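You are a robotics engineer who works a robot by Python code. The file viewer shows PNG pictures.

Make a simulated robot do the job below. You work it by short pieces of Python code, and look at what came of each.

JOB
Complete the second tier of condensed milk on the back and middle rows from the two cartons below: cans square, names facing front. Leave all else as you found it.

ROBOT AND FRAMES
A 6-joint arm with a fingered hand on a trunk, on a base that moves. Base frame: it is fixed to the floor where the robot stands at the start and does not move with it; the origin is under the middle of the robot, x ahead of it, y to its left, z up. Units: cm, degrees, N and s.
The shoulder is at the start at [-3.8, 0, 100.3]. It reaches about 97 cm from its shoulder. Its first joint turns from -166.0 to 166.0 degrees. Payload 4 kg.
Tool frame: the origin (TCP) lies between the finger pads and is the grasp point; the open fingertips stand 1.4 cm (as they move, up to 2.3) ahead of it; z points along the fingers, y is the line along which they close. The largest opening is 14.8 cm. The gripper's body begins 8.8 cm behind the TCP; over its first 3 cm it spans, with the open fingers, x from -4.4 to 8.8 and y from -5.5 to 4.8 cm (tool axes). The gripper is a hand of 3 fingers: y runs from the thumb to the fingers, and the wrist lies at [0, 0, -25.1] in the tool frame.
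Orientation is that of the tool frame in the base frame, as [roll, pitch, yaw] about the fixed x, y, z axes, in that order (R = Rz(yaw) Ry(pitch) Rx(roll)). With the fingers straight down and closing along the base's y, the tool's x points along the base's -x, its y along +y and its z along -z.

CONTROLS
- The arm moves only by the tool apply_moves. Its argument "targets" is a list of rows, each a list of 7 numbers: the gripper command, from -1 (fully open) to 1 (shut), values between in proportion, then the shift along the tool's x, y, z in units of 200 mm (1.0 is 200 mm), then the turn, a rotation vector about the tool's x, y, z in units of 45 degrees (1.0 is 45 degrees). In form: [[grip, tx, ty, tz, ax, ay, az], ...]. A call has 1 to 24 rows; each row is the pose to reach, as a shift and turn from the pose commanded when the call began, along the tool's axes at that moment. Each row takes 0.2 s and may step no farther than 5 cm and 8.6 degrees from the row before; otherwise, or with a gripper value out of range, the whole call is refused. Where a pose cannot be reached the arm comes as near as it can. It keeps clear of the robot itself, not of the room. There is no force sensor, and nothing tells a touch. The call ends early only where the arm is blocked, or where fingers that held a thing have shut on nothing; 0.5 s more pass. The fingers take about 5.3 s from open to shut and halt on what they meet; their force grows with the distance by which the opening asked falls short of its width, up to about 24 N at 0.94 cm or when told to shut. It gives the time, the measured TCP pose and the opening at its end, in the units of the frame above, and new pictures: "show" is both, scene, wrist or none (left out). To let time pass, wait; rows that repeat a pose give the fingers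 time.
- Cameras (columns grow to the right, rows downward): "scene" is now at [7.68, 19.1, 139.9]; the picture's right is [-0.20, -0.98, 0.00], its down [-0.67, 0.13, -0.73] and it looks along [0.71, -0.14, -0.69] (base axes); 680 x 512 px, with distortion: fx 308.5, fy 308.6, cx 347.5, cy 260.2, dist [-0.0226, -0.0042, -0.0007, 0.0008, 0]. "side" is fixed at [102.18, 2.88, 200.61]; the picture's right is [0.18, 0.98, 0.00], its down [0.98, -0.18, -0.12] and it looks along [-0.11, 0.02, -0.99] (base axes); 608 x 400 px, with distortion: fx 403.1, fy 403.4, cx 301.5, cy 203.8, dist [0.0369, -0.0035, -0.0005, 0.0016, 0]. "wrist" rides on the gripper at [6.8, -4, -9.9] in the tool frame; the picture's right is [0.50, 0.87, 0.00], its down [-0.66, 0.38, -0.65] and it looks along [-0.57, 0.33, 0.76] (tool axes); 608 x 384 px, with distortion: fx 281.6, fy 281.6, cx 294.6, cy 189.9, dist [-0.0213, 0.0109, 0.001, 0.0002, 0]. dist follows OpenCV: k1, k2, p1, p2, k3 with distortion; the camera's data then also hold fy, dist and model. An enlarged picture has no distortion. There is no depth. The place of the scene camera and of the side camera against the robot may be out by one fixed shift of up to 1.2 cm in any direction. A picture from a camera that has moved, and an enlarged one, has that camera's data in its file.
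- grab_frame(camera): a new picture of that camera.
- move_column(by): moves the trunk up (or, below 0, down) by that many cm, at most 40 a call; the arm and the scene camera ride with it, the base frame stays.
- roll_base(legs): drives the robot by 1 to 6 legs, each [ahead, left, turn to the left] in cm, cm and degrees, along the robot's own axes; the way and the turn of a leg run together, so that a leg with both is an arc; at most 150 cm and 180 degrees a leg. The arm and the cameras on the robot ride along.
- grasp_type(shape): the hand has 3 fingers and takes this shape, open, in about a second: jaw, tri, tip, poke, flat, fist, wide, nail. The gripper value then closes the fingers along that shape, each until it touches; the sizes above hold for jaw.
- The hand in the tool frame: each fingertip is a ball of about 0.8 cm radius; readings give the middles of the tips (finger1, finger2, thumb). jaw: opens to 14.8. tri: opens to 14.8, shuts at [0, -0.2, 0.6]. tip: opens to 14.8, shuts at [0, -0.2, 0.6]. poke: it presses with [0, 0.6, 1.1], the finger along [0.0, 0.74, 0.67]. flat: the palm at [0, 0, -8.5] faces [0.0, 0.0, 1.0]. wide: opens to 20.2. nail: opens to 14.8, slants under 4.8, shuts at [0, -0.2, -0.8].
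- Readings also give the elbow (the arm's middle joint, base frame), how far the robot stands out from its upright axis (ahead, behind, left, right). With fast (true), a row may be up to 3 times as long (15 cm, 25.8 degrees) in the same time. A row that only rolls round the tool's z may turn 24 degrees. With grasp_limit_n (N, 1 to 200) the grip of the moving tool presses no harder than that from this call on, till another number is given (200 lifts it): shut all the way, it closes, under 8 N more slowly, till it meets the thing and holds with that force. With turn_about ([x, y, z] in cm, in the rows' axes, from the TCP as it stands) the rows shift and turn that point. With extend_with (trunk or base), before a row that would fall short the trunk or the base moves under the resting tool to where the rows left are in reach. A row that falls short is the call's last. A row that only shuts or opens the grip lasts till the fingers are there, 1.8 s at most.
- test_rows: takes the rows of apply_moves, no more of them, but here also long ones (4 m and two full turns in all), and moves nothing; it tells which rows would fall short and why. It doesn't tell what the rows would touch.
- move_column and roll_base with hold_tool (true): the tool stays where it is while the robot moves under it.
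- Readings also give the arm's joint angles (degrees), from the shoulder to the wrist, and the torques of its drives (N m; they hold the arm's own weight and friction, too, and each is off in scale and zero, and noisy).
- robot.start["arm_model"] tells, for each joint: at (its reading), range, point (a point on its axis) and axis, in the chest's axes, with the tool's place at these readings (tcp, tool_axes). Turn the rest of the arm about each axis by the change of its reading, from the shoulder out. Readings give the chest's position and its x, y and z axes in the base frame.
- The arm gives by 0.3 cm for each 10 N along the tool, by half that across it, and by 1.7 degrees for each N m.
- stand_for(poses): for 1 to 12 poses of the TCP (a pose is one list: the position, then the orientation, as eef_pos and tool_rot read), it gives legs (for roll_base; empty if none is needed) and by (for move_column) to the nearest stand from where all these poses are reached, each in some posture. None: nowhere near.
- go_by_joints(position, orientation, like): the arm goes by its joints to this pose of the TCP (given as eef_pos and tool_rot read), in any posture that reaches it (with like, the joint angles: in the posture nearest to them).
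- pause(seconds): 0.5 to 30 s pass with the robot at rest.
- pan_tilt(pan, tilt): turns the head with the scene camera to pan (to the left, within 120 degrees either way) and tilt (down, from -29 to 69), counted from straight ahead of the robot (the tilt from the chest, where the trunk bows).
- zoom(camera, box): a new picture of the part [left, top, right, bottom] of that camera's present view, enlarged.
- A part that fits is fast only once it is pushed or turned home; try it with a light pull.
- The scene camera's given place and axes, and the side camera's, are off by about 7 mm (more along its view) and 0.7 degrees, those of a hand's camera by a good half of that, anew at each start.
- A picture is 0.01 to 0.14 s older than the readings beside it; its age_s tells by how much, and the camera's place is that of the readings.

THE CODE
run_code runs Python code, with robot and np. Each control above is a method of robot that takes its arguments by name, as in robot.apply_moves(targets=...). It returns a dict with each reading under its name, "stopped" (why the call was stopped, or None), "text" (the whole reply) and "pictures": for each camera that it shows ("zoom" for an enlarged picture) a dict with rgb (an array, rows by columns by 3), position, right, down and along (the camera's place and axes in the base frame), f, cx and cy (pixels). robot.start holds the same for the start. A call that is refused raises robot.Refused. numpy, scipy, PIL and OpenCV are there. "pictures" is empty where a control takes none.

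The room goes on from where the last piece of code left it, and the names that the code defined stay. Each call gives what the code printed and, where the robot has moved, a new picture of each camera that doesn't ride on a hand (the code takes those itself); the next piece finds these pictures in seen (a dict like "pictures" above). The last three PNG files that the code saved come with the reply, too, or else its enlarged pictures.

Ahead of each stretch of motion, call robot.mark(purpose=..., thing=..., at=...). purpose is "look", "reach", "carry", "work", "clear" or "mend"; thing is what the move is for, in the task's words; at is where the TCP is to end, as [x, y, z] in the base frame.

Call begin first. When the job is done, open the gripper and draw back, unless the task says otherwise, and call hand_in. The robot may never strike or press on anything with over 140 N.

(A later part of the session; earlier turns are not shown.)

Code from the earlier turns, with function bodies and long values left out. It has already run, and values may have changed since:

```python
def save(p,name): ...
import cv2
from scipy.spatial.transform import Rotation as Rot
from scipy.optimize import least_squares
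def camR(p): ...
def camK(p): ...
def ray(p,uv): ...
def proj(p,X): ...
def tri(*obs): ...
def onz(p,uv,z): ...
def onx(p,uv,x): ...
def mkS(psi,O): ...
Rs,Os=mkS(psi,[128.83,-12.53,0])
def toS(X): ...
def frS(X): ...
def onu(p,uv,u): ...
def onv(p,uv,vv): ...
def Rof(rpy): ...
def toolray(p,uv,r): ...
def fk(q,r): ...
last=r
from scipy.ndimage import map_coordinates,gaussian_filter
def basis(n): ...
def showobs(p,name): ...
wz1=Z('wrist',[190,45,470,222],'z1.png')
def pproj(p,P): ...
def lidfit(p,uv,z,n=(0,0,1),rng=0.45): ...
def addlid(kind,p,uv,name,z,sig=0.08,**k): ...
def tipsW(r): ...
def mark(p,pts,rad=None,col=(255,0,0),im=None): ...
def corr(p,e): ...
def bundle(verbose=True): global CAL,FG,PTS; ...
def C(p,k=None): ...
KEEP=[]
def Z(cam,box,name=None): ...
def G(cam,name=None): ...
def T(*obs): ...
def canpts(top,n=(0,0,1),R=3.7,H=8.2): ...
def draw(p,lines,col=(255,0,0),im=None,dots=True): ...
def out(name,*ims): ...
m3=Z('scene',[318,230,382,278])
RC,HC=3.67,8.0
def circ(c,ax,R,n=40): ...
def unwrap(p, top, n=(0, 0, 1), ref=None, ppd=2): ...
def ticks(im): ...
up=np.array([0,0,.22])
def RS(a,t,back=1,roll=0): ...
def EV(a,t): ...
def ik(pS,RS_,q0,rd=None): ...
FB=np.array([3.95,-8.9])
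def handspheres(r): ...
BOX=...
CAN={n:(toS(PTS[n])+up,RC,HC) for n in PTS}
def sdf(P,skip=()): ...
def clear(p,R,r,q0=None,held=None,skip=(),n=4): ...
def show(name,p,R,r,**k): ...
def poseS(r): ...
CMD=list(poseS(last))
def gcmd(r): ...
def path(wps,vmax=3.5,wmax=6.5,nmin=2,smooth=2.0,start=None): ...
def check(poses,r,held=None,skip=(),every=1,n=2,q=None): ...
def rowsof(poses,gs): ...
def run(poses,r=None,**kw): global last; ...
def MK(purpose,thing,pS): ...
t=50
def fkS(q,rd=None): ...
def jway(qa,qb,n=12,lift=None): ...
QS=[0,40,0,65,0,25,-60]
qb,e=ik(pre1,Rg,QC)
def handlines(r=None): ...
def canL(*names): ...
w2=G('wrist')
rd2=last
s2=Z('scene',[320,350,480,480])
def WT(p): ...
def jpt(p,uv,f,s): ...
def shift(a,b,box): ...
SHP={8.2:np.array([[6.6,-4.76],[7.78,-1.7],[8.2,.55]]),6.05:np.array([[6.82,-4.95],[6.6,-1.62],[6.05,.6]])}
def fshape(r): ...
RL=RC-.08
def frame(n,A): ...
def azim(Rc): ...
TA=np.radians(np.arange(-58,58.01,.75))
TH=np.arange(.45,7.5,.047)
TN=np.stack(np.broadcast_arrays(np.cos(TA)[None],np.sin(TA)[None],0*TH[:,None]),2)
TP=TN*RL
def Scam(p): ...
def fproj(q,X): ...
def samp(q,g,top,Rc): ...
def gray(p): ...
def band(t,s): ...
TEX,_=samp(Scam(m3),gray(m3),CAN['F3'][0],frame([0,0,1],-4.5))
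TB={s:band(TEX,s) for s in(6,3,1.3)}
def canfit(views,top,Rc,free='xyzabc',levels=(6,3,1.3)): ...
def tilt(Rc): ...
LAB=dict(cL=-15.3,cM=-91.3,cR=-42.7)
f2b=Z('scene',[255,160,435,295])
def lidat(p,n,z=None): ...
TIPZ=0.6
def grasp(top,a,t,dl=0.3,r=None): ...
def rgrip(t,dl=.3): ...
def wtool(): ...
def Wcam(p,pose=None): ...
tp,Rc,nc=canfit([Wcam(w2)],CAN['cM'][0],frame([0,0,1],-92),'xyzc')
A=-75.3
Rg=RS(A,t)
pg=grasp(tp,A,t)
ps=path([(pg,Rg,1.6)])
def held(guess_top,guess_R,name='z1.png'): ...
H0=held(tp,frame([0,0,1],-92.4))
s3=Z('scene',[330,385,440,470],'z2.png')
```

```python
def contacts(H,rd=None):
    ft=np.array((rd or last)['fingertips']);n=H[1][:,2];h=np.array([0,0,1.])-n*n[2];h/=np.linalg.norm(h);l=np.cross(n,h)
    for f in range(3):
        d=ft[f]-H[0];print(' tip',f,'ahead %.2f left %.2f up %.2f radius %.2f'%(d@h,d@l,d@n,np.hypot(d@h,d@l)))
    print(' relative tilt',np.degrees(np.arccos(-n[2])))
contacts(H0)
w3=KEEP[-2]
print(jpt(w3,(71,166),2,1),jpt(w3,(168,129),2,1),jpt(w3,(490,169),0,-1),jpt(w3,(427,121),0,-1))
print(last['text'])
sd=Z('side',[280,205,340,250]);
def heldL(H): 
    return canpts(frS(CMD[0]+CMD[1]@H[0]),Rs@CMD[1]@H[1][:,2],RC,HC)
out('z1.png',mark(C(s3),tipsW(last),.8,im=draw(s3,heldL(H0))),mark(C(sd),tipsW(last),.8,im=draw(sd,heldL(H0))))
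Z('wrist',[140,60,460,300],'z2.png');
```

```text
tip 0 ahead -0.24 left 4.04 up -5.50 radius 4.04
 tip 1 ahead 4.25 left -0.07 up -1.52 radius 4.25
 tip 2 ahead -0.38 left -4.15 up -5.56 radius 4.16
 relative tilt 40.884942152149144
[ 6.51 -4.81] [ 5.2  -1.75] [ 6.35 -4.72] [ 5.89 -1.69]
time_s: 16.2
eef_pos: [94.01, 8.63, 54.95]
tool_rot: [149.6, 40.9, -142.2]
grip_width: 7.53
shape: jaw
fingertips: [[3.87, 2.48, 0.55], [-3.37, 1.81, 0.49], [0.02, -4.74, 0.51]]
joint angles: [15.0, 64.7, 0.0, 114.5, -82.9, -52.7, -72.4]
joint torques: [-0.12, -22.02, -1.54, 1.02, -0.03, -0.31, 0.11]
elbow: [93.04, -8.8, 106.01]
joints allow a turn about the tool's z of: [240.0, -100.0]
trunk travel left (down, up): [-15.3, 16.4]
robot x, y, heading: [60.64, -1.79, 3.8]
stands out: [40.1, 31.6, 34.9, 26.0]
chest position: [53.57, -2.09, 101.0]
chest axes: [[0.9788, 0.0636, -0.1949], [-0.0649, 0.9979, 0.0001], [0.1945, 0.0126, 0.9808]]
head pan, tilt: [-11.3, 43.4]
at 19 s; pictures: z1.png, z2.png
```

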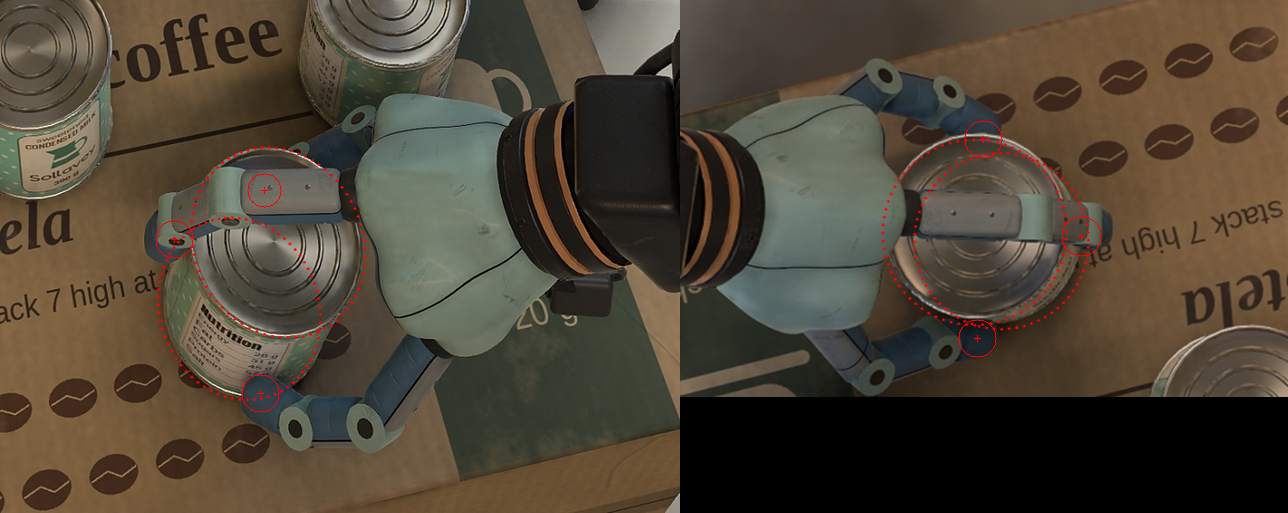

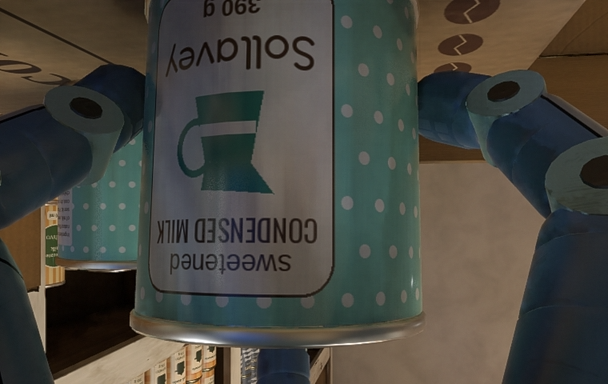

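```python
print(rd2['joint torques'],last['joint torques'])
MK('carry','condensed milk can for the back row',grasp([13,3.3,94.26],17,45))
ps=[tuple(CMD)]+path([(CMD[0]+[0,0,3.0],CMD[1],1.2)])
run(ps,0.8)
print(last['joint torques'])
H1=held(CMD[0]+CMD[1]@H0[0],CMD[1]@H0[1]);contacts(H1);print(H1[0])
```

```text
[1.61, -23.34, -1.91, 0.4, -0.01, -0.5, 0.11] [-0.12, -22.02, -1.54, 1.02, -0.03, -0.31, 0.11]
t 20.9 at [-33.15  23.81  58.  ] err [-0.04 -0.02 -0.07] [ 0.05  0.35 -0.06] w 7.44 tips r [4.78 3.44 4.9 ] z [0.52 0.4  0.52] q [15.3, 60.3, 0.0, 118.1, -84.0, -53.3, -71.2] chest [53.6, -2.07, 101.0]
[0.6, -24.73, -1.94, 0.71, -0.31, -1.18, 0.17]
can top [-33.64  21.72  61.25] name -93.4 tilt [ -4.52 -13.38] [0.94]
 tip 0 ahead -0.32 left 4.18 up -5.44 radius 4.19
 tip 1 ahead 4.35 left -0.20 up -1.93 radius 4.35
 tip 2 ahead -0.50 left -4.09 up -5.57 radius 4.12
 relative tilt 35.77176950347407
[-0.9   0.5  -3.71]
at 21 s; pictures: scene, side, z1.png
```

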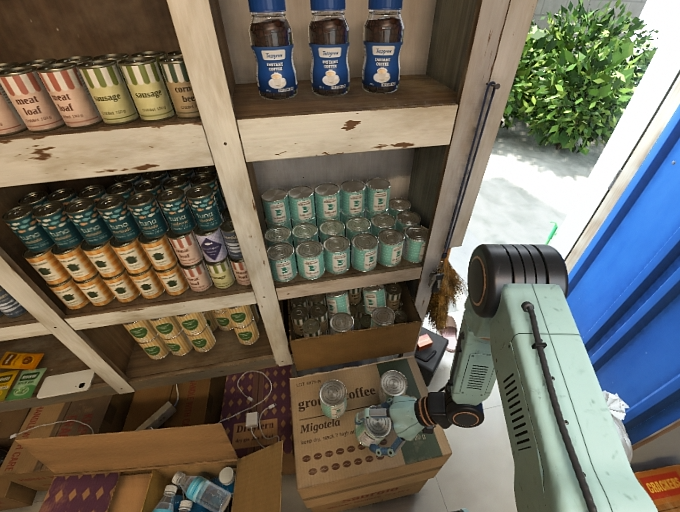

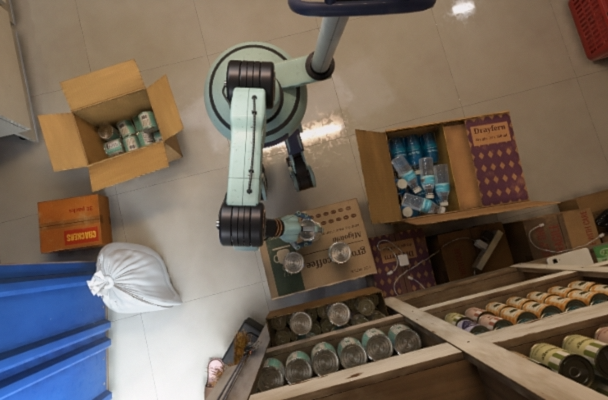

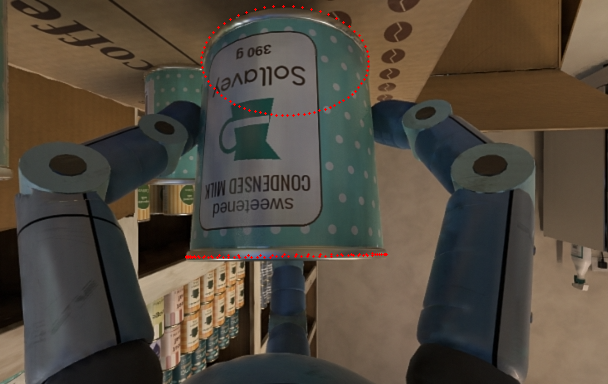

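```python
SHP[4.7]=np.array([[6.45,-4.78],[5.6,-1.7],[4.9,.55]]);SHP[6.05]=np.array([[6.82,-4.95],[6.6,-1.62],[6.2,.6]])
def fshape(r):
    ks=[4.7,6.05,8.2]
    if r>=4.7: J=np.array([[np.interp(r,ks,[SHP[k][i,j] for k in ks]) for j in range(2)] for i in range(3)])
    else: J=SHP[4.7]+(r-4.7)*np.array([[.35,0],[.75,0],[1,0]])
    return np.vstack([FB,J])
def reltilt(H): return float(np.degrees(np.arccos(-H[1][2,2])))
def placepose(H,top,beta,A=0):
    """tool pose that has the can at 'top' (name toward A), rocked by beta toward the hand about its near bottom edge"""
    Rc=frame([0,0,1],A);R=Rc@H[1].T;p=np.array(top,float)-R@H[0]
    h=R[:,2]*[1,1,0];h/=np.linalg.norm(h);piv=np.array(top,float)-[0,0,HC]-RC*h
    Q=Rot.from_rotvec(np.cross(h,[0,0,1])*np.radians(beta)).as_matrix();return piv+Q@(p-piv),Q@R
def at(R): return np.degrees([np.arctan2(-R[1,2],R[0,2]),np.arccos(-R[2,2])])
def tipr(): return np.linalg.norm(np.array(last['fingertips'])[:,:2],axis=1)
for beta in (6,8,10,12):
    p,R=placepose(H1,[13.1,3.2,94.15],beta);print(at(R));show('b%d'%beta,p+[0,0,.8],R,5.5,q0=QS,held=H1,n=5)
CAN.pop('cM')
pp,Rp=placepose(H1,[13.1,3.2,94.15],10)
hov=pp+[-1.0,.6,1.0]
pe,Re=placepose(H1,[-9,12.5,96.5],13)
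def check(poses,r,held=None,skip=(),every=1,n=2,q=None):
    q=last['joint angles'] if q is None else q;rs=np.broadcast_to(r,len(poses));worst=9
    for i,(p,R) in enumerate(poses):
        q,err,res=clear(p,R,rs[i],q0=q,held=held,skip=skip,n=n);worst=min(worst,res[0][0])
        if i%every==0 or i==len(poses)-1 or res[0][0]<.5 or err>.1: print(i,p,at(R).round(0),q.round(0),err,res)
    return worst
p1=CMD[0]+[0,0,7];qa,_=ik(p1,CMD[1],last['joint angles']);qb,_=ik(pe,Re,QS)
pm,Rm_=placepose(H1,[5,7,95.6],12)
ps=path([(p1,CMD[1])]+jway(qa,qb)+[(pm,Rm_,3.2),(hov,Rp,2.2)],vmax=4.2,wmax=7.5)
check(ps,4.8,held=H1)
```

```text
[16.23 41.77]
Traceback (most recent call last):
  File "code29", line 17, in <module>
    p,R=placepose(H1,[13.1,3.2,94.15],beta);print(at(R));show('b%d'%beta,p+[0,0,.8],R,5.5,q0=QS,held=H1,n=5)
                                                         ~~~~^^^^^^^^^^^^^^^^^^^^^^^^^^^^^^^^^^^^^^^^^^^^^^^
  File "code19", line 68, in show
    q,err,res=clear(np.array(p,float),R,r,**k);print(name,np.array(p),q.round(0),err,res);return q
              ~~~~~^^^^^^^^^^^^^^^^^^^^^^^^^^^
  File "code19", line 58, in clear
    for c in circ(top-h*nn,nn,RC,37): ex.append(c);rad.append(0);lab.append('can')
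             ~~~~^^^^^^^^^^^^^^^^^^^
  File "code18", line 8, in circ
    return np.array(c)+R*(np.cos(th)[:,None]*a+np.sin(th)[:,None]*b)
                          ~~~~~~~~~~~~~~~~~~^~
ValueError: operands could not be broadcast together with shapes (37,1) (3,3)
at 21 s; pictures: none, as the robot has not moved
```

```python
_clear=clear
def clear(p,R,r,q0=None,held=None,skip=(),n=4):
    return _clear(p,R,r,q0,None if held is None else (held[0],held[1][:,2]),skip,n)
for beta in (6,8,10,12):
    p,R=placepose(H1,[13.1,3.2,94.15],beta);print(at(R));show('b%d'%beta,p+[0,0,.8],R,5.5,q0=QS,held=H1,n=6)
CAN.pop('cM')
pp,Rp=placepose(H1,[13.1,3.2,94.15],10)
hov=pp+[-1.0,.6,1.0]
pe,Re=placepose(H1,[-9,12.5,96.5],13)
def check(poses,r,held=None,skip=(),every=1,n=2,q=None):
    q=last['joint angles'] if q is None else q;rs=np.broadcast_to(r,len(poses));worst=9
    for i,(p,R) in enumerate(poses):
        q,err,res=clear(p,R,rs[i],q0=q,held=held,skip=skip,n=n);worst=min(worst,res[0][0])
        if i%every==0 or i==len(poses)-1 or res[0][0]<.5 or err>.1: print(i,p,at(R).round(0),q.round(0),err,res)
    return worst
p1=CMD[0]+[0,0,7];qa,_=ik(p1,CMD[1],last['joint angles']);qb,_=ik(pe,Re,QS)
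pm,Rm_=placepose(H1,[5,7,95.6],12)
ps=path([(p1,CMD[1])]+jway(qa,qb)+[(pm,Rm_,3.2),(hov,Rp,2.2)],vmax=4.2,wmax=7.5)
check(ps,4.8,held=H1)
```

```text
[16.23 41.77]
b6 [13.92  3.01 91.84] [  7.  52.   0.  39.  -9.  37. -44.] 0.0 [(-1.16, 'wrist', 'fasciaU'), (0.63, 'f2', 'wallR'), (0.69, 'f0', 'U5'), (0.71, 'can', 'M6'), (0.74, 'arm', 'fasciaU'), (0.77, 'can', 'M5')]
[16.23 43.77]
b8 [13.76  3.06 91.99] [  6.  50.   0.  44. -10.  32. -42.] 0.0 [(-0.47, 'wrist', 'fasciaU'), (0.67, 'f2', 'wallR'), (0.71, 'can', 'M6'), (0.76, 'can', 'M5'), (0.77, 'f0', 'U5'), (1.03, 'can', 'U5')]
[16.23 45.77]
b10 [13.58  3.11 92.14] [  6.  48.   0.  49. -13.  28. -39.] 0.0 [(0.25, 'wrist', 'fasciaU'), (0.71, 'can', 'M6'), (0.71, 'f2', 'wallR'), (0.78, 'can', 'M5'), (0.86, 'f0', 'U5'), (1.03, 'can', 'U5')]
[16.23 47.77]
b12 [13.41  3.16 92.28] [  6.  46.   0.  53. -16.  23. -36.] 0.0 [(0.71, 'can', 'M6'), (0.74, 'f2', 'wallR'), (0.8, 'can', 'M5'), (0.8, 'wrist', 'fasciaU'), (0.95, 'f0', 'U5'), (1.05, 'can', 'U5')]
0 [-33.1   23.83  59.89] [-75.  50.] [ 15.  57.   0. 120. -85. -53. -70.] 0.0 [(1.77, 'f2', 'cR'), (4.06, 'can', 'coffee')]
1 [-33.02  23.78  63.27] [-75.  50.] [ 16.  52.   0. 123. -86. -53. -67.] 0.0 [(4.15, 'f2', 'cR'), (4.91, 'can', 'cL')]
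2 [-32.32  23.34  65.08] [-75.  47.] [ 15.  47.   0. 125. -88. -50. -60.] 0.0 [(4.83, 'can', 'cR'), (5.11, 'f2', 'cR')]
3 [-31.03  22.54  65.51] [-75.  42.] [ 14.  44.   0. 124. -90. -45. -51.] 0.0 [(3.83, 'can', 'cR'), (4.51, 'f2', 'cR')]
4 [-29.51  21.61  66.07] [-73.  37.] [ 12.  41.   0. 123. -91. -39. -41.] 0.0 [(3.25, 'can', 'cR'), (4.48, 'f2', 'cR')]
5 [-27.81  20.62  66.92] [-69.  33.] [ 11.  39.   0. 122. -93. -34. -31.] 0.0 [(3.81, 'can', 'cR'), (5.37, 'f2', 'cR')]
6 [-25.97  19.61  68.05] [-63.  29.] [  9.  36.   0. 122. -94. -29. -22.] 0.0 [(4.91, 'can', 'cR'), (6.69, 'f2', 'cR')]
7 [-24.05  18.61  69.47] [-55.  26.] [  8.  33.   0. 121. -95. -24. -13.] 0.0 [(6.33, 'can', 'cR'), (8.32, 'f2', 'cR')]
8 [-22.09  17.66  71.17] [-44.  24.] [  7.  31.   0. 120. -97. -20.  -4.] 0.0 [(8.08, 'can', 'cR'), (10.24, 'f2', 'cR')]
9 [-20.15  16.78  73.12] [-31.  24.] [  5.  28.   0. 119. -98. -15.   4.] 0.0 [(10.21, 'can', 'cR'), (11.54, 'can', 'cartF')]
10 [-18.26  15.96  75.3 ] [-20.  25.] [  4.  26.   0. 119. -99. -11.  12.] 0.0 [(11.09, 'f1', 'fasciaL'), (11.5, 'can', 'cartF')]
11 [-16.45  15.23  77.68] [-10.  27.] [  3.  24.   0. 118. -99.  -7.  19.] 0.0 [(9.23, 'f1', 'fasciaL'), (10.7, 'f1', 'F4')]
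12 [-14.75  14.58  80.24] [-2. 30.] [  2.  21.   0. 117. -97.  -2.  23.] 0.0 [(8.33, 'f1', 'fasciaL'), (9.03, 'f1', 'F4')]
13 [-13.2   14.01  82.96] [ 4. 34.] [   1.   19.    0.  117. -114.    2.   47.] 0.0 [(7.69, 'f1', 'F4'), (8.88, 'f1', 'fasciaL')]
14 [-11.79  13.52  85.81] [ 8. 38.] [  -0.   17.    0.  116. -108.    5.   47.] 0.0 [(7.0, 'f1', 'F4'), (7.79, 'f1', 'F5')]
15 [-10.54  13.09  88.77] [12. 42.] [  -1.   15.    0.  115. -108.    9.   53.] 0.0 [(7.9, 'can', 'F4'), (7.94, 'f1', 'F4')]
16 [-9.43 12.7  91.73] [14. 46.] [  -2.   13.    0.  115. -108.   12.   58.] 0.0 [(6.73, 'can', 'F4'), (7.05, 'can', 'F5')]
17 [-7.71 12.06 93.56] [16. 48.] [  -2.   14.    0.  112. -105.   14.   59.] 0.0 [(5.97, 'can', 'F4'), (6.03, 'can', 'F5')]
18 [-4.99 11.   93.64] [16. 48.] [ -1.  17.   0. 106. -97.  13.  50.] 0.0 [(4.14, 'can', 'F5'), (4.47, 'can', 'F4')]
19 [-2.12  9.87 93.44] [16. 48.] [  0.  20.   0. 100. -85.  11.  37.] 0.0 [(3.18, 'can', 'F5'), (3.3, 'can', 'F4')]
20 [ 0.75  8.75 93.25] [16. 48.] [  2.  24.   0.  93. -69.  11.  20.] 0.0 [(2.39, 'can', 'F5'), (2.67, 'can', 'F4')]
21 [ 3.59  7.63 93.05] [16. 48.] [  3.  28.   0.  86. -52.  12.   2.] 0.0 [(1.48, 'can', 'F5'), (2.06, 'can', 'F6')]
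22 [ 6.05  6.62 92.87] [16. 48.] [  4.  32.   0.  79. -38.  14. -12.] 0.0 [(1.06, 'f2', 'postR'), (1.31, 'can', 'F5')]
23 [ 8.04  5.74 92.71] [16. 47.] [  4.  36.   0.  72. -28.  16. -22.] 0.0 [(0.61, 'f2', 'postR'), (1.19, 'can', 'F5')]
24 [ 9.97  4.87 92.55] [16. 46.] [  5.  39.   0.  65. -21.  20. -30.] 0.0 [(1.08, 'can', 'F5'), (1.13, 'can', 'F6')]
25 [11.71  4.1  92.41] [16. 46.] [  6.  43.   0.  58. -17.  23. -35.] 0.0 [(1.05, 'can', 'M5'), (1.07, 'wrist', 'fasciaU')]
26 [12.58  3.71 92.34] [16. 46.] [  6.  45.   0.  54. -15.  26. -37.] 0.0 [(0.41, 'wrist', 'fasciaU'), (0.94, 'can', 'M6')]
at 21 s; pictures: none, as the robot has not moved
```

```python
pp,Rp=placepose(H1,[13.1,3.2,94.15],12)
hov=pp+[-2.6,1.4,1.0]
pm,Rm_=placepose(H1,[4.5,8,95.7],13)
ps=path([(p1,CMD[1])]+jway(qa,qb)+[(pm,Rm_,3.6),(hov,Rp,2.6)],vmax=4.4,wmax=7.8);print(len(ps))
print(check(ps,4.8,held=H1,every=4))
tr=robot.test_rows(targets=rowsof(ps[:24],[.8]*24));print(tr['text'])
if 'every row is in reach' in tr['text']:
    MK('carry','condensed milk can for the back row',pp)
    run(ps,0.8)
    H2=held(CMD[0]+CMD[1]@H1[0],CMD[1]@H1[1]);contacts(H2);print(H2[0])
    w4=KEEP[-1];pose4=list(CMD);rd4=last
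    s4=Z('scene',[340,130,500,280],'z2.png')
```

```text
24
0 [-33.1   23.83  60.02] [-75.  50.] [ 15.  57.   0. 120. -85. -53. -70.] 0.0 [(1.87, 'f2', 'cR'), (4.19, 'can', 'coffee')]
4 [-29.02  21.32  66.3 ] [-72.  36.] [ 12.  41.   0. 123. -92. -38. -38.] 0.0 [(3.3, 'can', 'cR'), (4.67, 'f2', 'cR')]
8 [-21.    17.16  72.23] [-37.  24.] [  6.  29.   0. 120. -97. -17.   1.] 0.0 [(9.24, 'can', 'cR'), (11.43, 'f2', 'cR')]
12 [-13.46  14.11  82.47] [ 3. 33.] [   1.   20.    0.  117. -122.    1.   54.] 0.0 [(7.9, 'f1', 'F4'), (8.68, 'f1', 'fasciaL')]
16 [-7.35 12.01 93.59] [16. 48.] [  -2.   14.    0.  111. -105.   14.   58.] 0.0 [(5.74, 'can', 'F4'), (5.77, 'can', 'F5')]
20 [ 5.48  7.5  93.01] [16. 49.] [  3.  31.   0.  81. -48.  13.  -2.] 0.0 [(1.38, 'can', 'F5'), (1.8, 'can', 'F6')]
23 [10.81  4.56 92.48] [16. 48.] [  5.  40.   0.  64. -23.  19. -29.] 0.0 [(1.04, 'can', 'F6'), (1.08, 'can', 'M5')]
0.89
every row is in reach
fingertips at the last pose, as now bent (base frame): [[139.0, -3.0, 90.2], [141.8, -8.0, 94.6], [137.2, -11.1, 90.1]]
t 26.2 at [10.9   4.33 92.46] err [ 0.09 -0.22 -0.02] [-0.18  0.03 -0.21] w 7.43 tips r [4.78 3.43 4.9 ] z [0.52 0.57 0.52] q [5.4, 40.5, 0.0, 63.6, -23.2, 19.0, -28.4] chest [53.61, -2.07, 101.0]
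can top [ 8.85  5.05 95.76] name 0.0 tilt [-11.24   3.15] [0.96]
 tip 0 ahead -0.35 left 4.20 up -5.46 radius 4.21
 tip 1 ahead 4.41 left -0.20 up -2.07 radius 4.41
 tip 2 ahead -0.50 left -4.07 up -5.57 radius 4.10
 relative tilt 36.017955409291694
[-0.95  0.49 -3.69]
at 26 s; pictures: scene, side, z1.png, z2.png
```

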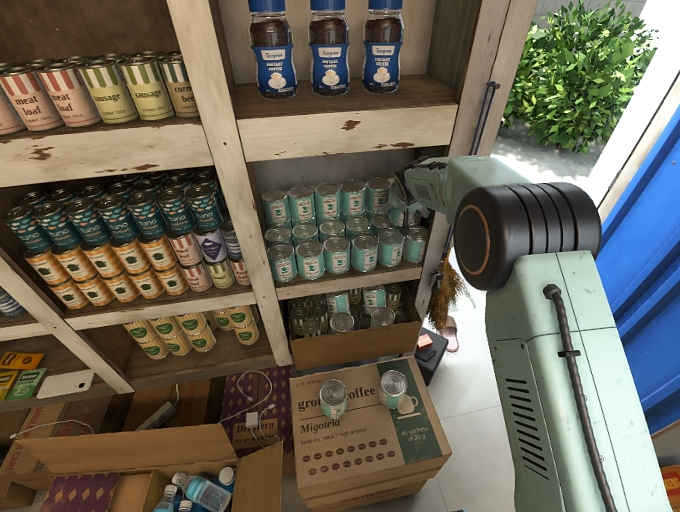

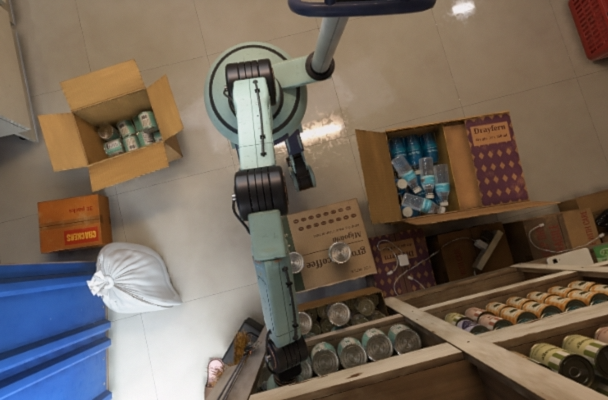

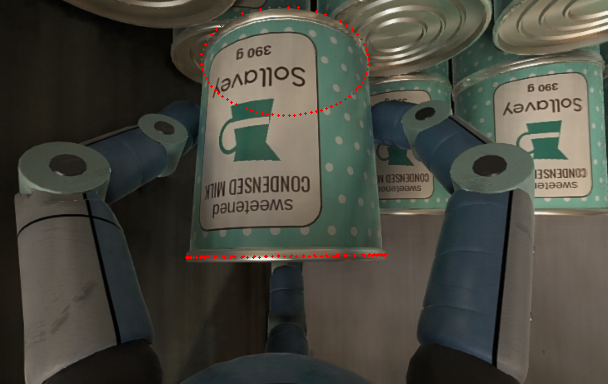

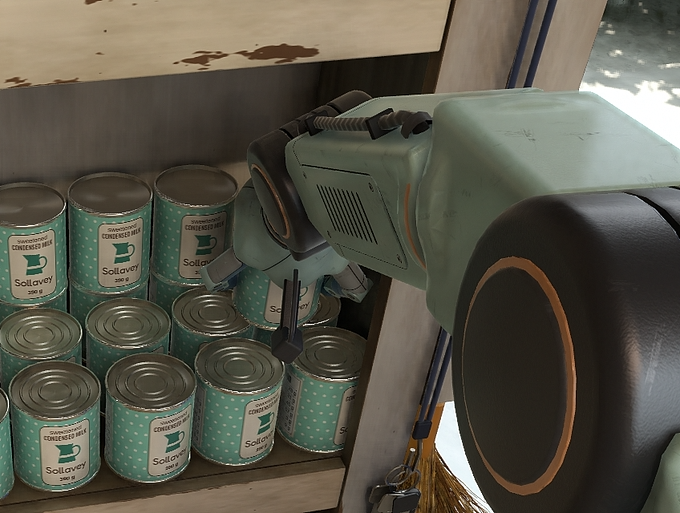

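```python
for n in ('U4','U5'):
    tp,Rc,nc=canfit([Wcam(w4)],CAN[n][0],frame([0,0,1],0),'xyzc');print(n,tp,tp-CAN[n][0],azim(Rc),nc)
    tp,Rc,nc=canfit([Scam(f2b)],CAN[n][0],frame([0,0,1],0),'xyc');print(n,'scene',tp,tp-CAN[n][0],azim(Rc),nc)
def wdraw(w,names,pose=None,off=0,extra=()):
    q=Wcam(w,pose);im=w['rgb'].copy()
    for L in sum([canpts(CAN[n][0]+off,(0,0,1),*CAN[n][1:])[:(2 if n[0] not in 'FMB' else 1)] for n in names],[])+list(extra):
        L=L[(L-q['position'])@q['along']>2]
        for x in zip(*fproj(q,L)):
            if max(abs(x[0]),abs(x[1]))<2000: cv2.circle(im,(int(x[0]*16),int(x[1]*16)),12,(255,0,0),-1,cv2.LINE_AA,4)
    return im
out('z1.png',cv2.resize(wdraw(w4,['U4','U5','M4','M5','M6','B6']),None,fx=2,fy=2,interpolation=cv2.INTER_CUBIC))
for n in ('F3','F4','M4'): print(n,lidat(s4,n)[0]-CAN[n][0])
```

```text
U4 [19.31 17.17 94.42] [0.11 0.41 0.16] -6.797146681157334 [0.71]
U4 scene [19.04 16.88 94.26] [-0.16  0.12  0.  ] -6.5429369327059215 [0.92]
U5 [17.26 10.92 94.46] [-1.59  1.69  0.2 ] -33.784686237779894 [0.06]
U5 scene [18.86  9.3  94.26] [0.01 0.07 0.  ] -0.45125609769950464 [0.93]
F3 [-0.    0.04 -0.  ]
F4 [-0.03  0.04 -0.  ]
M4 [-0.04  0.05 -0.  ]
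at 26 s; pictures: z1.png
```

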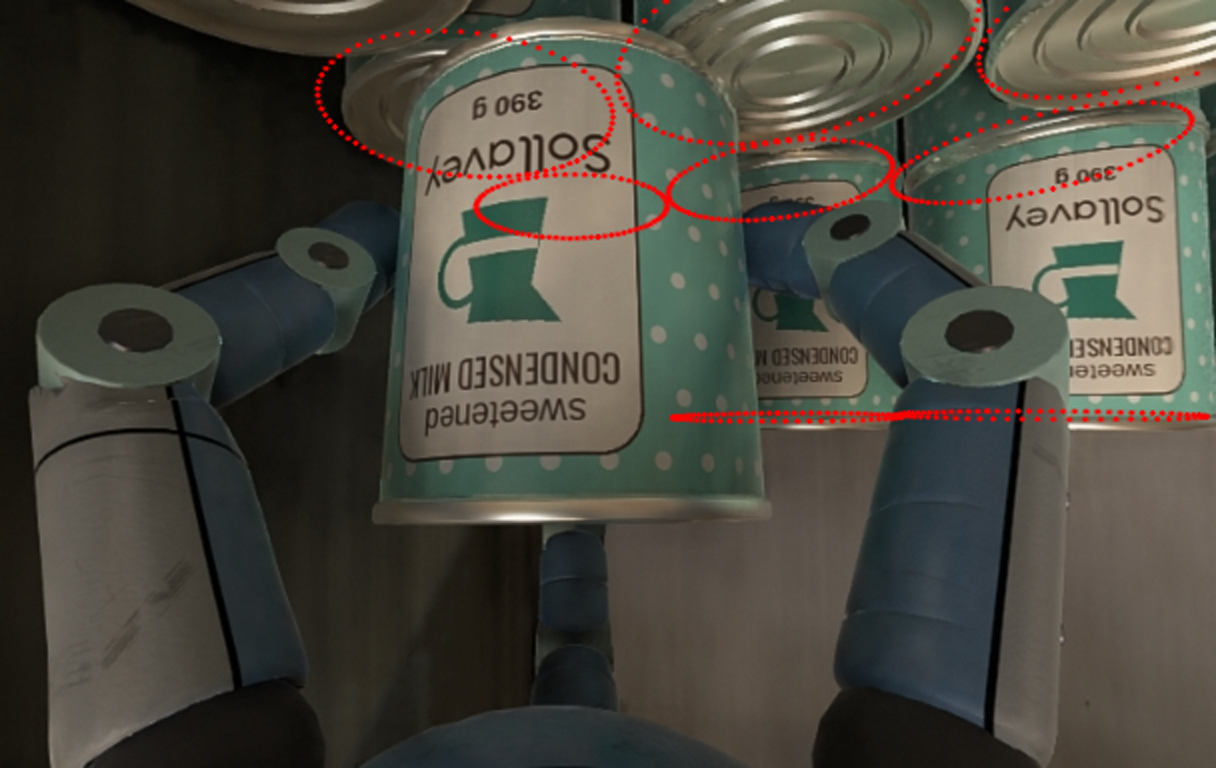

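```python
for n in ('U1','U2','U3','U4','U5'):
    tp,Rc,nc=canfit([Scam(f2b)],CAN[n][0],frame([0,0,1],0),'xyc');print(n,tp,azim(Rc),nc);CAN[n]=(tp,RC,HC);LAB[n]=azim(Rc)
wa=Z('wrist',[330,0,608,175]);wb=Z('wrist',[60,0,338,175])
off=np.array([.25,.35,.25])
out('z1.png',wdraw(wb,['M5','M6','F6'],off=off),wdraw(wa,['U4','U5','M4','M5'],off=off))
q=Wcam(wa);uv=lidfit(q,pproj(q,CAN['M5'][0]+off-up)[0],86.27);print(uv)
for z in (86.1,86.2,86.3,86.4): print(onz(q,uv,z)+up-CAN['M5'][0])
```

```text
U1 [18.81 39.38 94.26] -8.39631372568425 [0.94]
U2 [18.83 32.02 94.26] -10.557872532903861 [0.93]
U3 [18.74 24.44 94.26] -4.495901402863411 [0.94]
U4 [19.04 16.88 94.26] -6.5429369327059215 [0.92]
U5 [18.86  9.3  94.26] -0.45125609769950464 [0.93]
[144.74  78.69]
[0.37 0.28 0.08]
[0.19 0.27 0.18]
[0.01 0.26 0.28]
[-0.17  0.25  0.38]
at 26 s; pictures: z1.png
```

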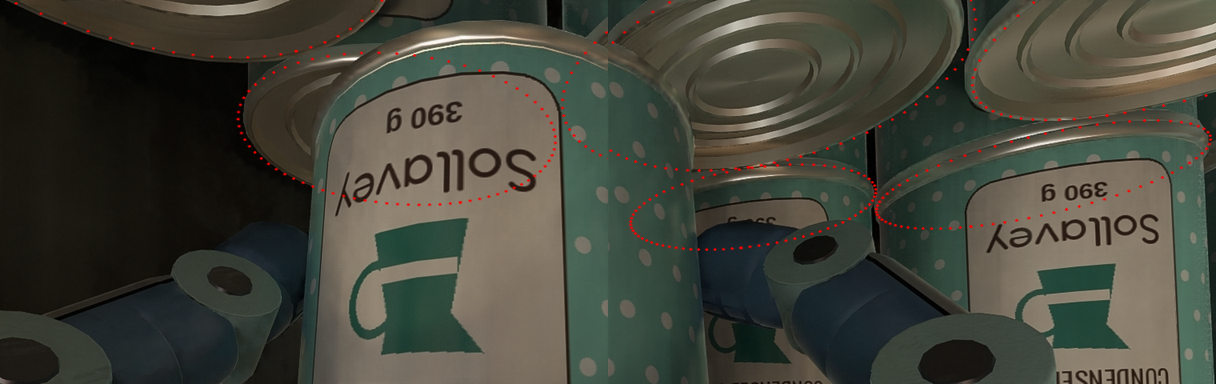

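```python
OFF=np.array([.15,.3,.22])
pp,Rp=placepose(H2,np.array([13.1,3.15,94.15])+OFF,12)
ps=path([(pp+[0,0,.55],Rp,1.3),(pp,Rp,.35)])
run(ps,0.8);print(last['joint torques'])
MK('clear','condensed milk can for the back row',pp)
run([ps[-1]],5.55)
w5=G('wrist');tp,Rc,nc=canfit([Wcam(w5)],np.array([13.1,3.15,94.25])+OFF,frame([0,0,1],0));print(tp,tp-OFF,azim(Rc),tilt(Rc),nc)
out('z1.png',cv2.resize(wdraw(w5,['U4','U5','M4','M5'],off=OFF,extra=canpts(tp,Rc[:,2],RC,HC)),None,fx=1.5,fy=1.5,interpolation=cv2.INTER_CUBIC))
s5=Z('scene',[360,160,460,260],'z2.png')
```

```text
t 27.7 at [13.64  3.29 91.59] err [ 0.09 -0.15 -0.1 ] [0.07 0.16 0.01] w 7.44 tips r [4.78 3.43 4.9 ] z [0.52 0.57 0.52] q [6.1, 46.6, 0.0, 52.8, -16.4, 22.9, -36.0] chest [53.61, -2.08, 101.0]
[0.41, -36.29, -2.0, -9.6, -0.23, -0.99, 0.11]
t 29.0 at [13.64  3.28 91.6 ] err [ 0.09 -0.16 -0.09] [-0.05  0.17  0.05] w 9.63 tips r [5.61 5.62 5.46] z [0.64 0.62 0.61] q [6.1, 46.7, 0.0, 52.6, -16.3, 23.0, -36.1] chest [53.58, -2.08, 101.0]
[12.2   3.83 94.37] [12.05  3.53 94.15] -0.23662143943803926 [-0.15  0.09] [0.95]
at 29 s; pictures: scene, side, z1.png, z2.png
```

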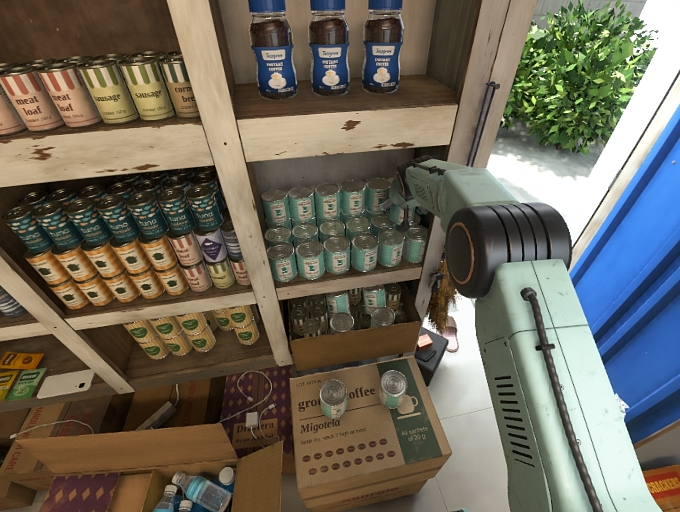

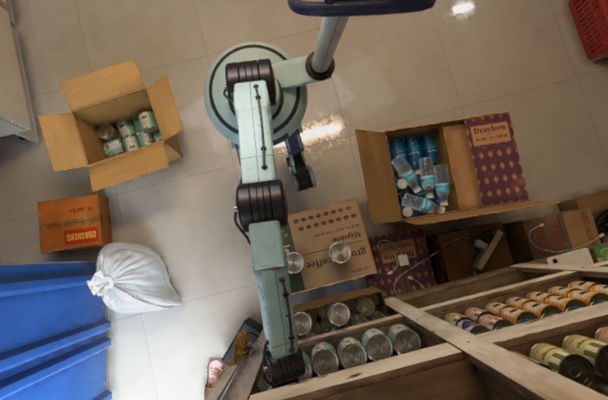

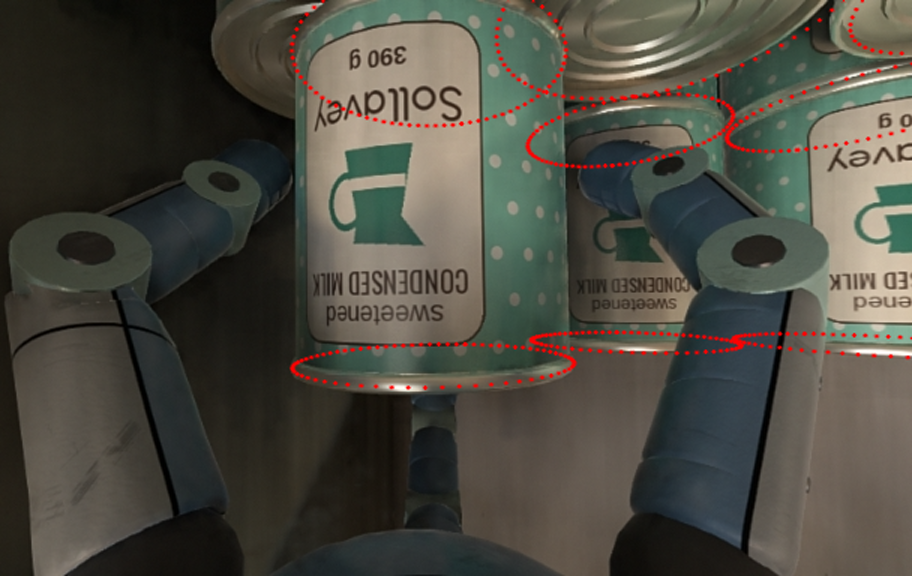

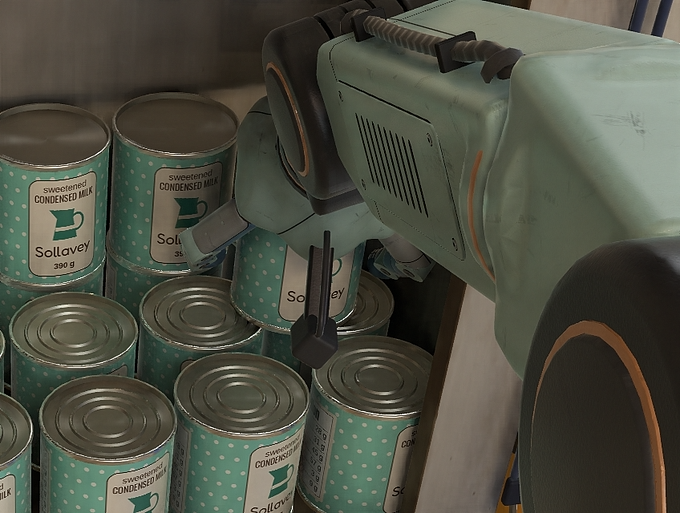

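```python
for n in list(CAN):
    if n[0] in 'FMBU': CAN[n]=(CAN[n][0]+OFF,)+CAN[n][1:]
for n in ('postR','postL','wallR','wallL','back','fasciaU','boardU','fasciaL','boardL'): BOX[n]=list(np.array(BOX[n])+np.repeat(OFF,2))
CAN['N']=(tp.copy(),RC,HC)
def pushpose(top,a,t,r,gap=0,rc=4.3,hb=1.25):
    h,e,z=EV(a,t);d=np.sqrt(rc**2-(.866*r)**2)+gap
    mid=np.array(top,float)-d*h+np.array([0,0,hb-1.5*r*e[2]]);return mid+.5*r*e-.55*z,RS(a,t)
zt=94.42;rp=2.6
P0=pushpose([tp[0],tp[1],zt],20,57,rp,gap=1.0)
ps1=path([(CMD[0]+[-1.0,.3,1.0],CMD[1],1.5),P0+(2.0,)]);r1=[5.55]*(len(ps1)-3)+[5.2,4.8,4.4]
print(check(ps1+[ps1[-1]]*3,r1+[3.8,3.2,rp],n=3))
P1=pushpose([tp[0],tp[1],zt],20,57,rp);P2=pushpose([15.9,2.25,zt],18,58,rp);P3=pushpose([17.6,1.98,zt],15,59,rp);P4=pushpose([19.15,1.93,zt],14,59,rp)
ps2=path([P1+(.6,),P2+(.8,),P3+(.7,)],start=P0)
print(check(ps2+[P4],rp,skip=('N',),n=4));print(CAN['B6'],CAN['U5'])
```

```text
0 [13.11  3.57 92.12] [16. 48.] [  6.  45.   0.  55. -17.  22. -35.] 0.0 [(0.42, 'f2', 'N'), (0.56, 'f0', 'N'), (0.8, 'f2', 'wallR')]
1 [12.    3.94 92.8 ] [17. 49.] [  6.  42.   0.  60. -23.  19. -29.] 0.0 [(0.65, 'f2', 'N'), (0.81, 'f0', 'N'), (1.16, 'f2', 'wallR')]
2 [10.34  4.53 93.23] [18. 52.] [  4.  38.   0.  69. -46.  14.  -5.] 0.0 [(1.07, 'f2', 'N'), (1.23, 'f0', 'N'), (1.58, 'f2', 'postR')]
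3 [ 8.81  5.07 93.6 ] [19. 55.] [  3.  35.   0.  77. -78.  13.  28.] 0.0 [(0.61, 'f2', 'postR'), (1.77, 'f2', 'N'), (1.83, 'f0', 'N')]
4 [ 8.05  5.34 93.79] [20. 57.] [  3.  34.   0.  80. -93.  14.  43.] 0.0 [(0.25, 'f2', 'postR'), (2.07, 'f0', 'N'), (2.07, 'f2', 'N')]
5 [ 8.05  5.34 93.79] [20. 57.] [  3.  34.   0.  80. -93.  14.  43.] 0.0 [(0.44, 'f2', 'postR'), (1.63, 'f0', 'N'), (1.63, 'f2', 'N')]
6 [ 8.05  5.34 93.79] [20. 57.] [  3.  34.   0.  80. -93.  14.  43.] 0.0 [(0.64, 'f2', 'postR'), (1.15, 'f1', 'N'), (1.21, 'f0', 'N')]
7 [ 8.05  5.34 93.79] [20. 57.] [  3.  34.   0.  80. -93.  14.  43.] 0.0 [(0.64, 'f1', 'N'), (0.81, 'f0', 'N'), (0.81, 'f2', 'N')]
0.25
0 [ 8.29  5.26 93.79] [20. 57.] [  3.  34.   0.  79. -92.  14.  41.] 0.0 [(0.93, 'f2', 'postR'), (2.22, 'body', 'postR'), (3.81, 'f2', 'wallR'), (5.03, 'f0', 'M5')]
1 [ 8.77  5.08 93.79] [20. 57.] [  3.  35.   0.  78. -89.  13.  38.] 0.0 [(1.17, 'f2', 'postR'), (2.06, 'body', 'postR'), (3.63, 'f2', 'wallR'), (5.03, 'f0', 'M5')]
2 [ 9.38  4.82 93.79] [20. 57.] [  3.  36.   0.  76. -86.  13.  35.] 0.0 [(1.43, 'f2', 'postR'), (1.82, 'body', 'postR'), (3.34, 'f2', 'wallR'), (4.91, 'f0', 'U5')]
3 [10.05  4.51 93.78] [19. 57.] [  4.  37.   0.  74. -83.  12.  32.] 0.0 [(1.67, 'f2', 'postR'), (1.7, 'body', 'postR'), (2.99, 'f2', 'wallR'), (4.36, 'f0', 'U5')]
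4 [10.73  4.19 93.77] [19. 57.] [  4.  38.   0.  72. -80.  12.  28.] 0.0 [(1.56, 'body', 'postR'), (1.9, 'f2', 'postR'), (2.63, 'f2', 'wallR'), (3.83, 'f0', 'U5')]
5 [11.41  3.88 93.77] [19. 58.] [  4.  39.   0.  70. -76.  11.  24.] 0.0 [(1.46, 'body', 'postR'), (2.2, 'f2', 'postR'), (2.27, 'f2', 'wallR'), (3.34, 'f0', 'U5')]
6 [12.09  3.56 93.76] [18. 58.] [  5.  40.   0.  68. -72.  11.  20.] 0.0 [(1.35, 'body', 'postR'), (1.91, 'f2', 'wallR'), (2.65, 'f2', 'postR'), (2.89, 'f0', 'U5')]
7 [12.76  3.29 93.75] [18. 58.] [  5.  41.   0.  66. -68.  10.  15.] 0.0 [(1.32, 'body', 'postR'), (1.57, 'f2', 'wallR'), (2.48, 'f0', 'U5'), (3.18, 'f2', 'postR')]
8 [13.4   3.11 93.74] [17. 58.] [  6.  42.   0.  65. -64.   9.  10.] 0.0 [(1.25, 'f2', 'wallR'), (1.35, 'body', 'postR'), (2.1, 'f0', 'U5'), (3.1, 'body', 'wallR')]
9 [13.97  2.95 93.73] [16. 59.] [  6.  43.   0.  63. -59.   8.   5.] 0.0 [(0.98, 'f2', 'wallR'), (1.48, 'body', 'postR'), (1.79, 'f0', 'U5'), (2.79, 'body', 'wallR')]
10 [14.25  2.88 93.72] [15. 59.] [  6.  44.   0.  62. -56.   8.   1.] 0.0 [(0.84, 'f2', 'wallR'), (1.61, 'body', 'postR'), (1.65, 'f0', 'U5'), (2.64, 'body', 'wallR')]
11 [15.79  2.77 93.72] [14. 59.] [  7.  46.   0.  56. -37.   9. -19.] 0.0 [(0.61, 'f2', 'wallR'), (0.75, 'f0', 'U5'), (1.88, 'body', 'postR'), (2.37, 'body', 'wallR')]
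0.61
(array([19.15,  2.03, 86.46]), 3.67, 8.0) (array([19.01,  9.6 , 94.48]), 3.67, 8.0)
at 29 s; pictures: none, as the robot has not moved
```

```python
P0=pushpose([tp[0],tp[1],zt],24,53,rp,gap=0.9)
ps1=path([(CMD[0]+[-1.0,.3,1.0],CMD[1],1.3),P0+(1.4,)]);r1=[5.55]*(len(ps1)-4)+[5.2,4.8,4.4,4.0]
print(check(ps1+[ps1[-1]]*2,r1+[3.2,rp],n=3,every=9))
P1=pushpose([tp[0],tp[1],zt],24,53,rp);P2=pushpose([15.9,2.25,zt],19,54,rp);P3=pushpose([17.4,2.0,zt],16,55,rp);P4=pushpose([19.15,1.93,zt],14,55,rp)
ps2=path([P1+(.5,),P2+(.7,),P3+(.6,)],start=P0)
wv=check(ps2+[P4],rp,skip=('N',),n=4,every=3)
if wv>.4:
    MK('reach','condensed milk can for the back row',P0[0]);run(ps1+[ps1[-1]],r1+[rp])
    MK('work','condensed milk can for the back row',P4[0]);run(ps2,rp)
    w6=G('wrist');tp,Rc,nc=canfit([Wcam(w6)],[17.4,2.0,zt],frame([0,0,1],0));print(tp,azim(Rc),tilt(Rc),nc)
    out('z1.png',cv2.resize(wdraw(w6,['U4','U5','M5','M6','B6'],extra=canpts(tp,Rc[:,2],RC,HC)),None,fx=1.5,fy=1.5,interpolation=cv2.INTER_CUBIC))
    s6=Z('scene',[360,160,460,260],'z2.png')
```

```text
0 [13.16  3.56 92.07] [16. 48.] [  6.  45.   0.  55. -17.  22. -35.] 0.0 [(0.42, 'f2', 'N'), (0.55, 'f0', 'N'), (0.79, 'f2', 'wallR')]
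7 [ 8.34  5.55 93.92] [24. 53.] [  2.  35.   0.  74. -65.  19.  17.] 0.0 [(0.64, 'f1', 'N'), (0.73, 'f0', 'N'), (0.73, 'f2', 'N')]
0.42
0 [ 8.53  5.46 93.92] [24. 53.] [  2.  36.   0.  74. -64.  19.  16.] 0.0 [(1.5, 'f2', 'postR'), (2.9, 'body', 'postR'), (4.15, 'wrist', 'fasciaU'), (4.5, 'f2', 'wallR')]
3 [10.    4.76 93.92] [23. 53.] [  3.  38.   0.  70. -58.  18.   9.] 0.0 [(2.09, 'f2', 'postR'), (2.38, 'body', 'postR'), (3.16, 'wrist', 'fasciaU'), (3.64, 'f2', 'wallR')]
6 [11.74  3.85 93.9 ] [20. 54.] [  4.  40.   0.  65. -48.  16.  -3.] 0.0 [(1.9, 'body', 'postR'), (2.36, 'wrist', 'fasciaU'), (2.45, 'f2', 'wallR'), (2.71, 'f2', 'postR')]
9 [13.43  3.14 93.87] [18. 54.] [  6.  43.   0.  60. -37.  15. -16.] 0.0 [(1.39, 'f2', 'wallR'), (1.71, 'body', 'postR'), (1.83, 'wrist', 'fasciaU'), (2.09, 'f0', 'U5')]
12 [15.88  2.74 93.86] [14. 55.] [  7.  48.   0.  51. -18.  16. -38.] 0.0 [(0.59, 'f2', 'wallR'), (0.75, 'f0', 'U5'), (1.56, 'wrist', 'fasciaU'), (1.79, 'body', 'postR')]
t 31.8 at [ 8.43  5.44 93.83] err [ 0.09 -0.11 -0.09] [-0.12 -0.08 -0.06] w 3.47 tips r [2.56 2.55 2.61] z [0.62 0.6  0.63] q [1.7, 35.3, 0.0, 74.5, -65.4, 19.0, 18.0] chest [53.58, -2.08, 101.0]
t 34.7 at [14.12  2.71 93.8 ] err [-0.05 -0.22 -0.06] [-0.06  0.07 -0.2 ] w 3.48 tips r [2.56 2.54 2.61] z [0.62 0.57 0.63] q [6.3, 44.3, 0.0, 58.0, -30.9, 14.0, -23.4] chest [53.56, -2.07, 100.99]
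[17.52  1.95 94.42] -7.72148813648953 [0.18 0.07] [0.78]
at 35 s; pictures: scene, side, z1.png, z2.png
```

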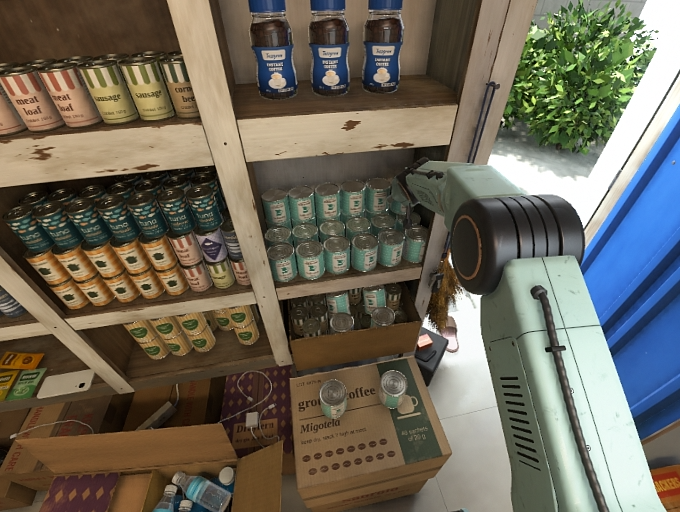

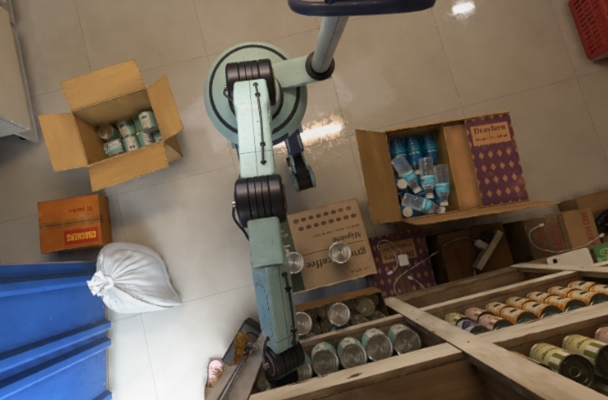

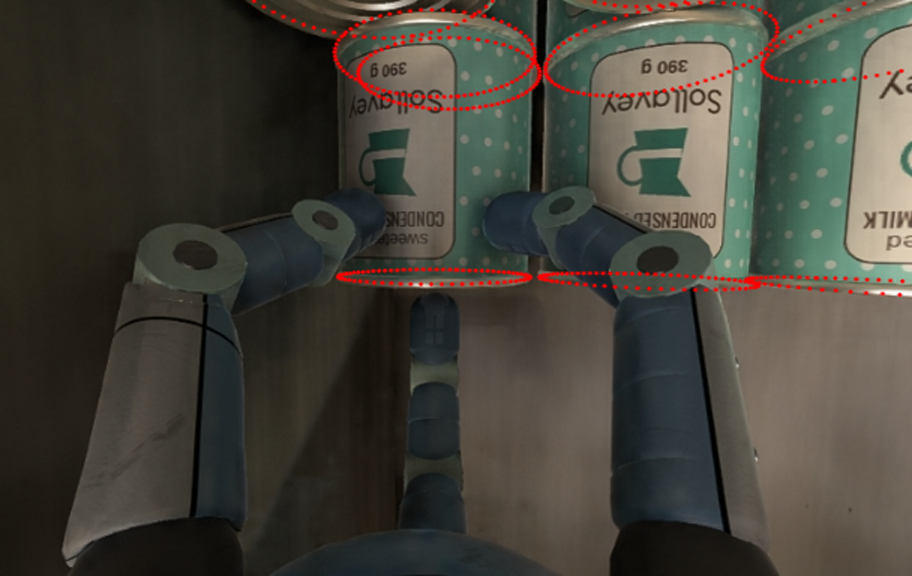

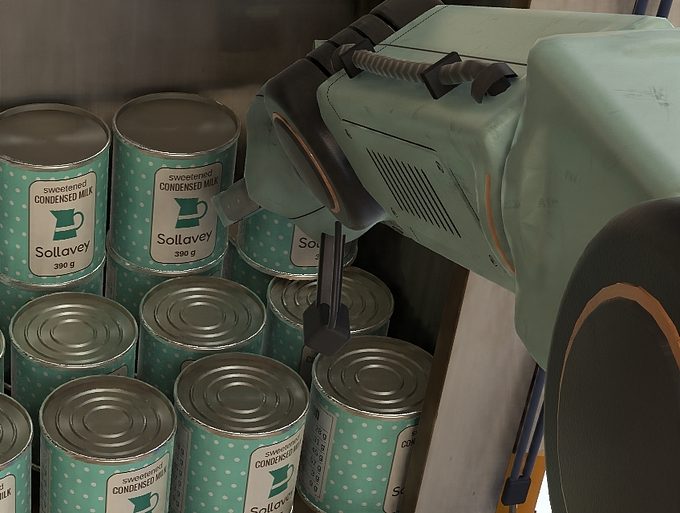

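```python
t5,R5,nc=canfit([Wcam(w6)],CAN['U5'][0],frame([0,0,1],LAB['U5']),'xyz',levels=(3,1.3));print(t5,t5-CAN['U5'][0],nc)
goal=CAN['B6'][0]+(t5-CAN['U5'][0]);print('goal',goal)
d=(goal-tp)[:2]+[0,-.03]
if nc[0]>.6 and abs(d[0]-1.6)<.4 and abs(d[1])<.3:
    P4=pushpose([17.4+d[0],2.0+d[1],zt],19.5,55,rp)
    ps=path([P4+(.5,)]);print(check(ps,rp,skip=('N',),every=9))
    run(ps,rp)
    w7=G('wrist');tp,Rc,nc=canfit([Wcam(w7)],np.r_[goal[:2],zt],frame([0,0,1],-4));print(tp,azim(Rc),tilt(Rc),nc)
    t5,R5,nc=canfit([Wcam(w7)],CAN['U5'][0],frame([0,0,1],LAB['U5']),'xyz',levels=(3,1.3));print(t5,t5-CAN['U5'][0],nc)
    out('z1.png',cv2.resize(w7['rgb'],None,fx=1.5,fy=1.5,interpolation=cv2.INTER_CUBIC))
    s6=Z('scene',[375,185,435,240],'z2.png')
```

```text
[19.31  9.47 94.43] [ 0.31 -0.13 -0.05] [0.72]
goal [19.46  1.9  86.41]
0 [14.35  2.94 93.86] [16. 55.] [  6.  45.   0.  57. -31.  14. -23.] 0.0 [(1.05, 'f2', 'wallR'), (1.55, 'f0', 'U5')]
4 [15.97  3.04 93.86] [19. 55.] [  5.  49.   0.  49. -33.  20. -20.] 0.0 [(0.27, 'f0', 'U5'), (0.71, 'wrist', 'fasciaU')]
5 [16.17  3.05 93.86] [19. 55.] [  5.  49.   0.  48. -33.  21. -19.] 0.0 [(0.11, 'f0', 'U5'), (0.64, 'wrist', 'fasciaU')]
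0.11
t 36.2 at [16.23  2.95 93.75] err [ 0.06 -0.1  -0.11] [ 0.01 -0.05 -0.06] w 3.6 tips r [2.6  2.54 2.61] z [0.58 0.57 0.63] q [4.8, 49.2, 0.0, 48.3, -33.4, 20.5, -19.2] chest [53.55, -2.08, 100.99]
[19.41  1.89 94.48] -4.53910333475182 [0.28 0.11] [0.79]
[19.39  9.38 94.49] [ 0.38 -0.22  0.01] [0.73]
at 36 s; pictures: scene, side, z1.png, z2.png
```

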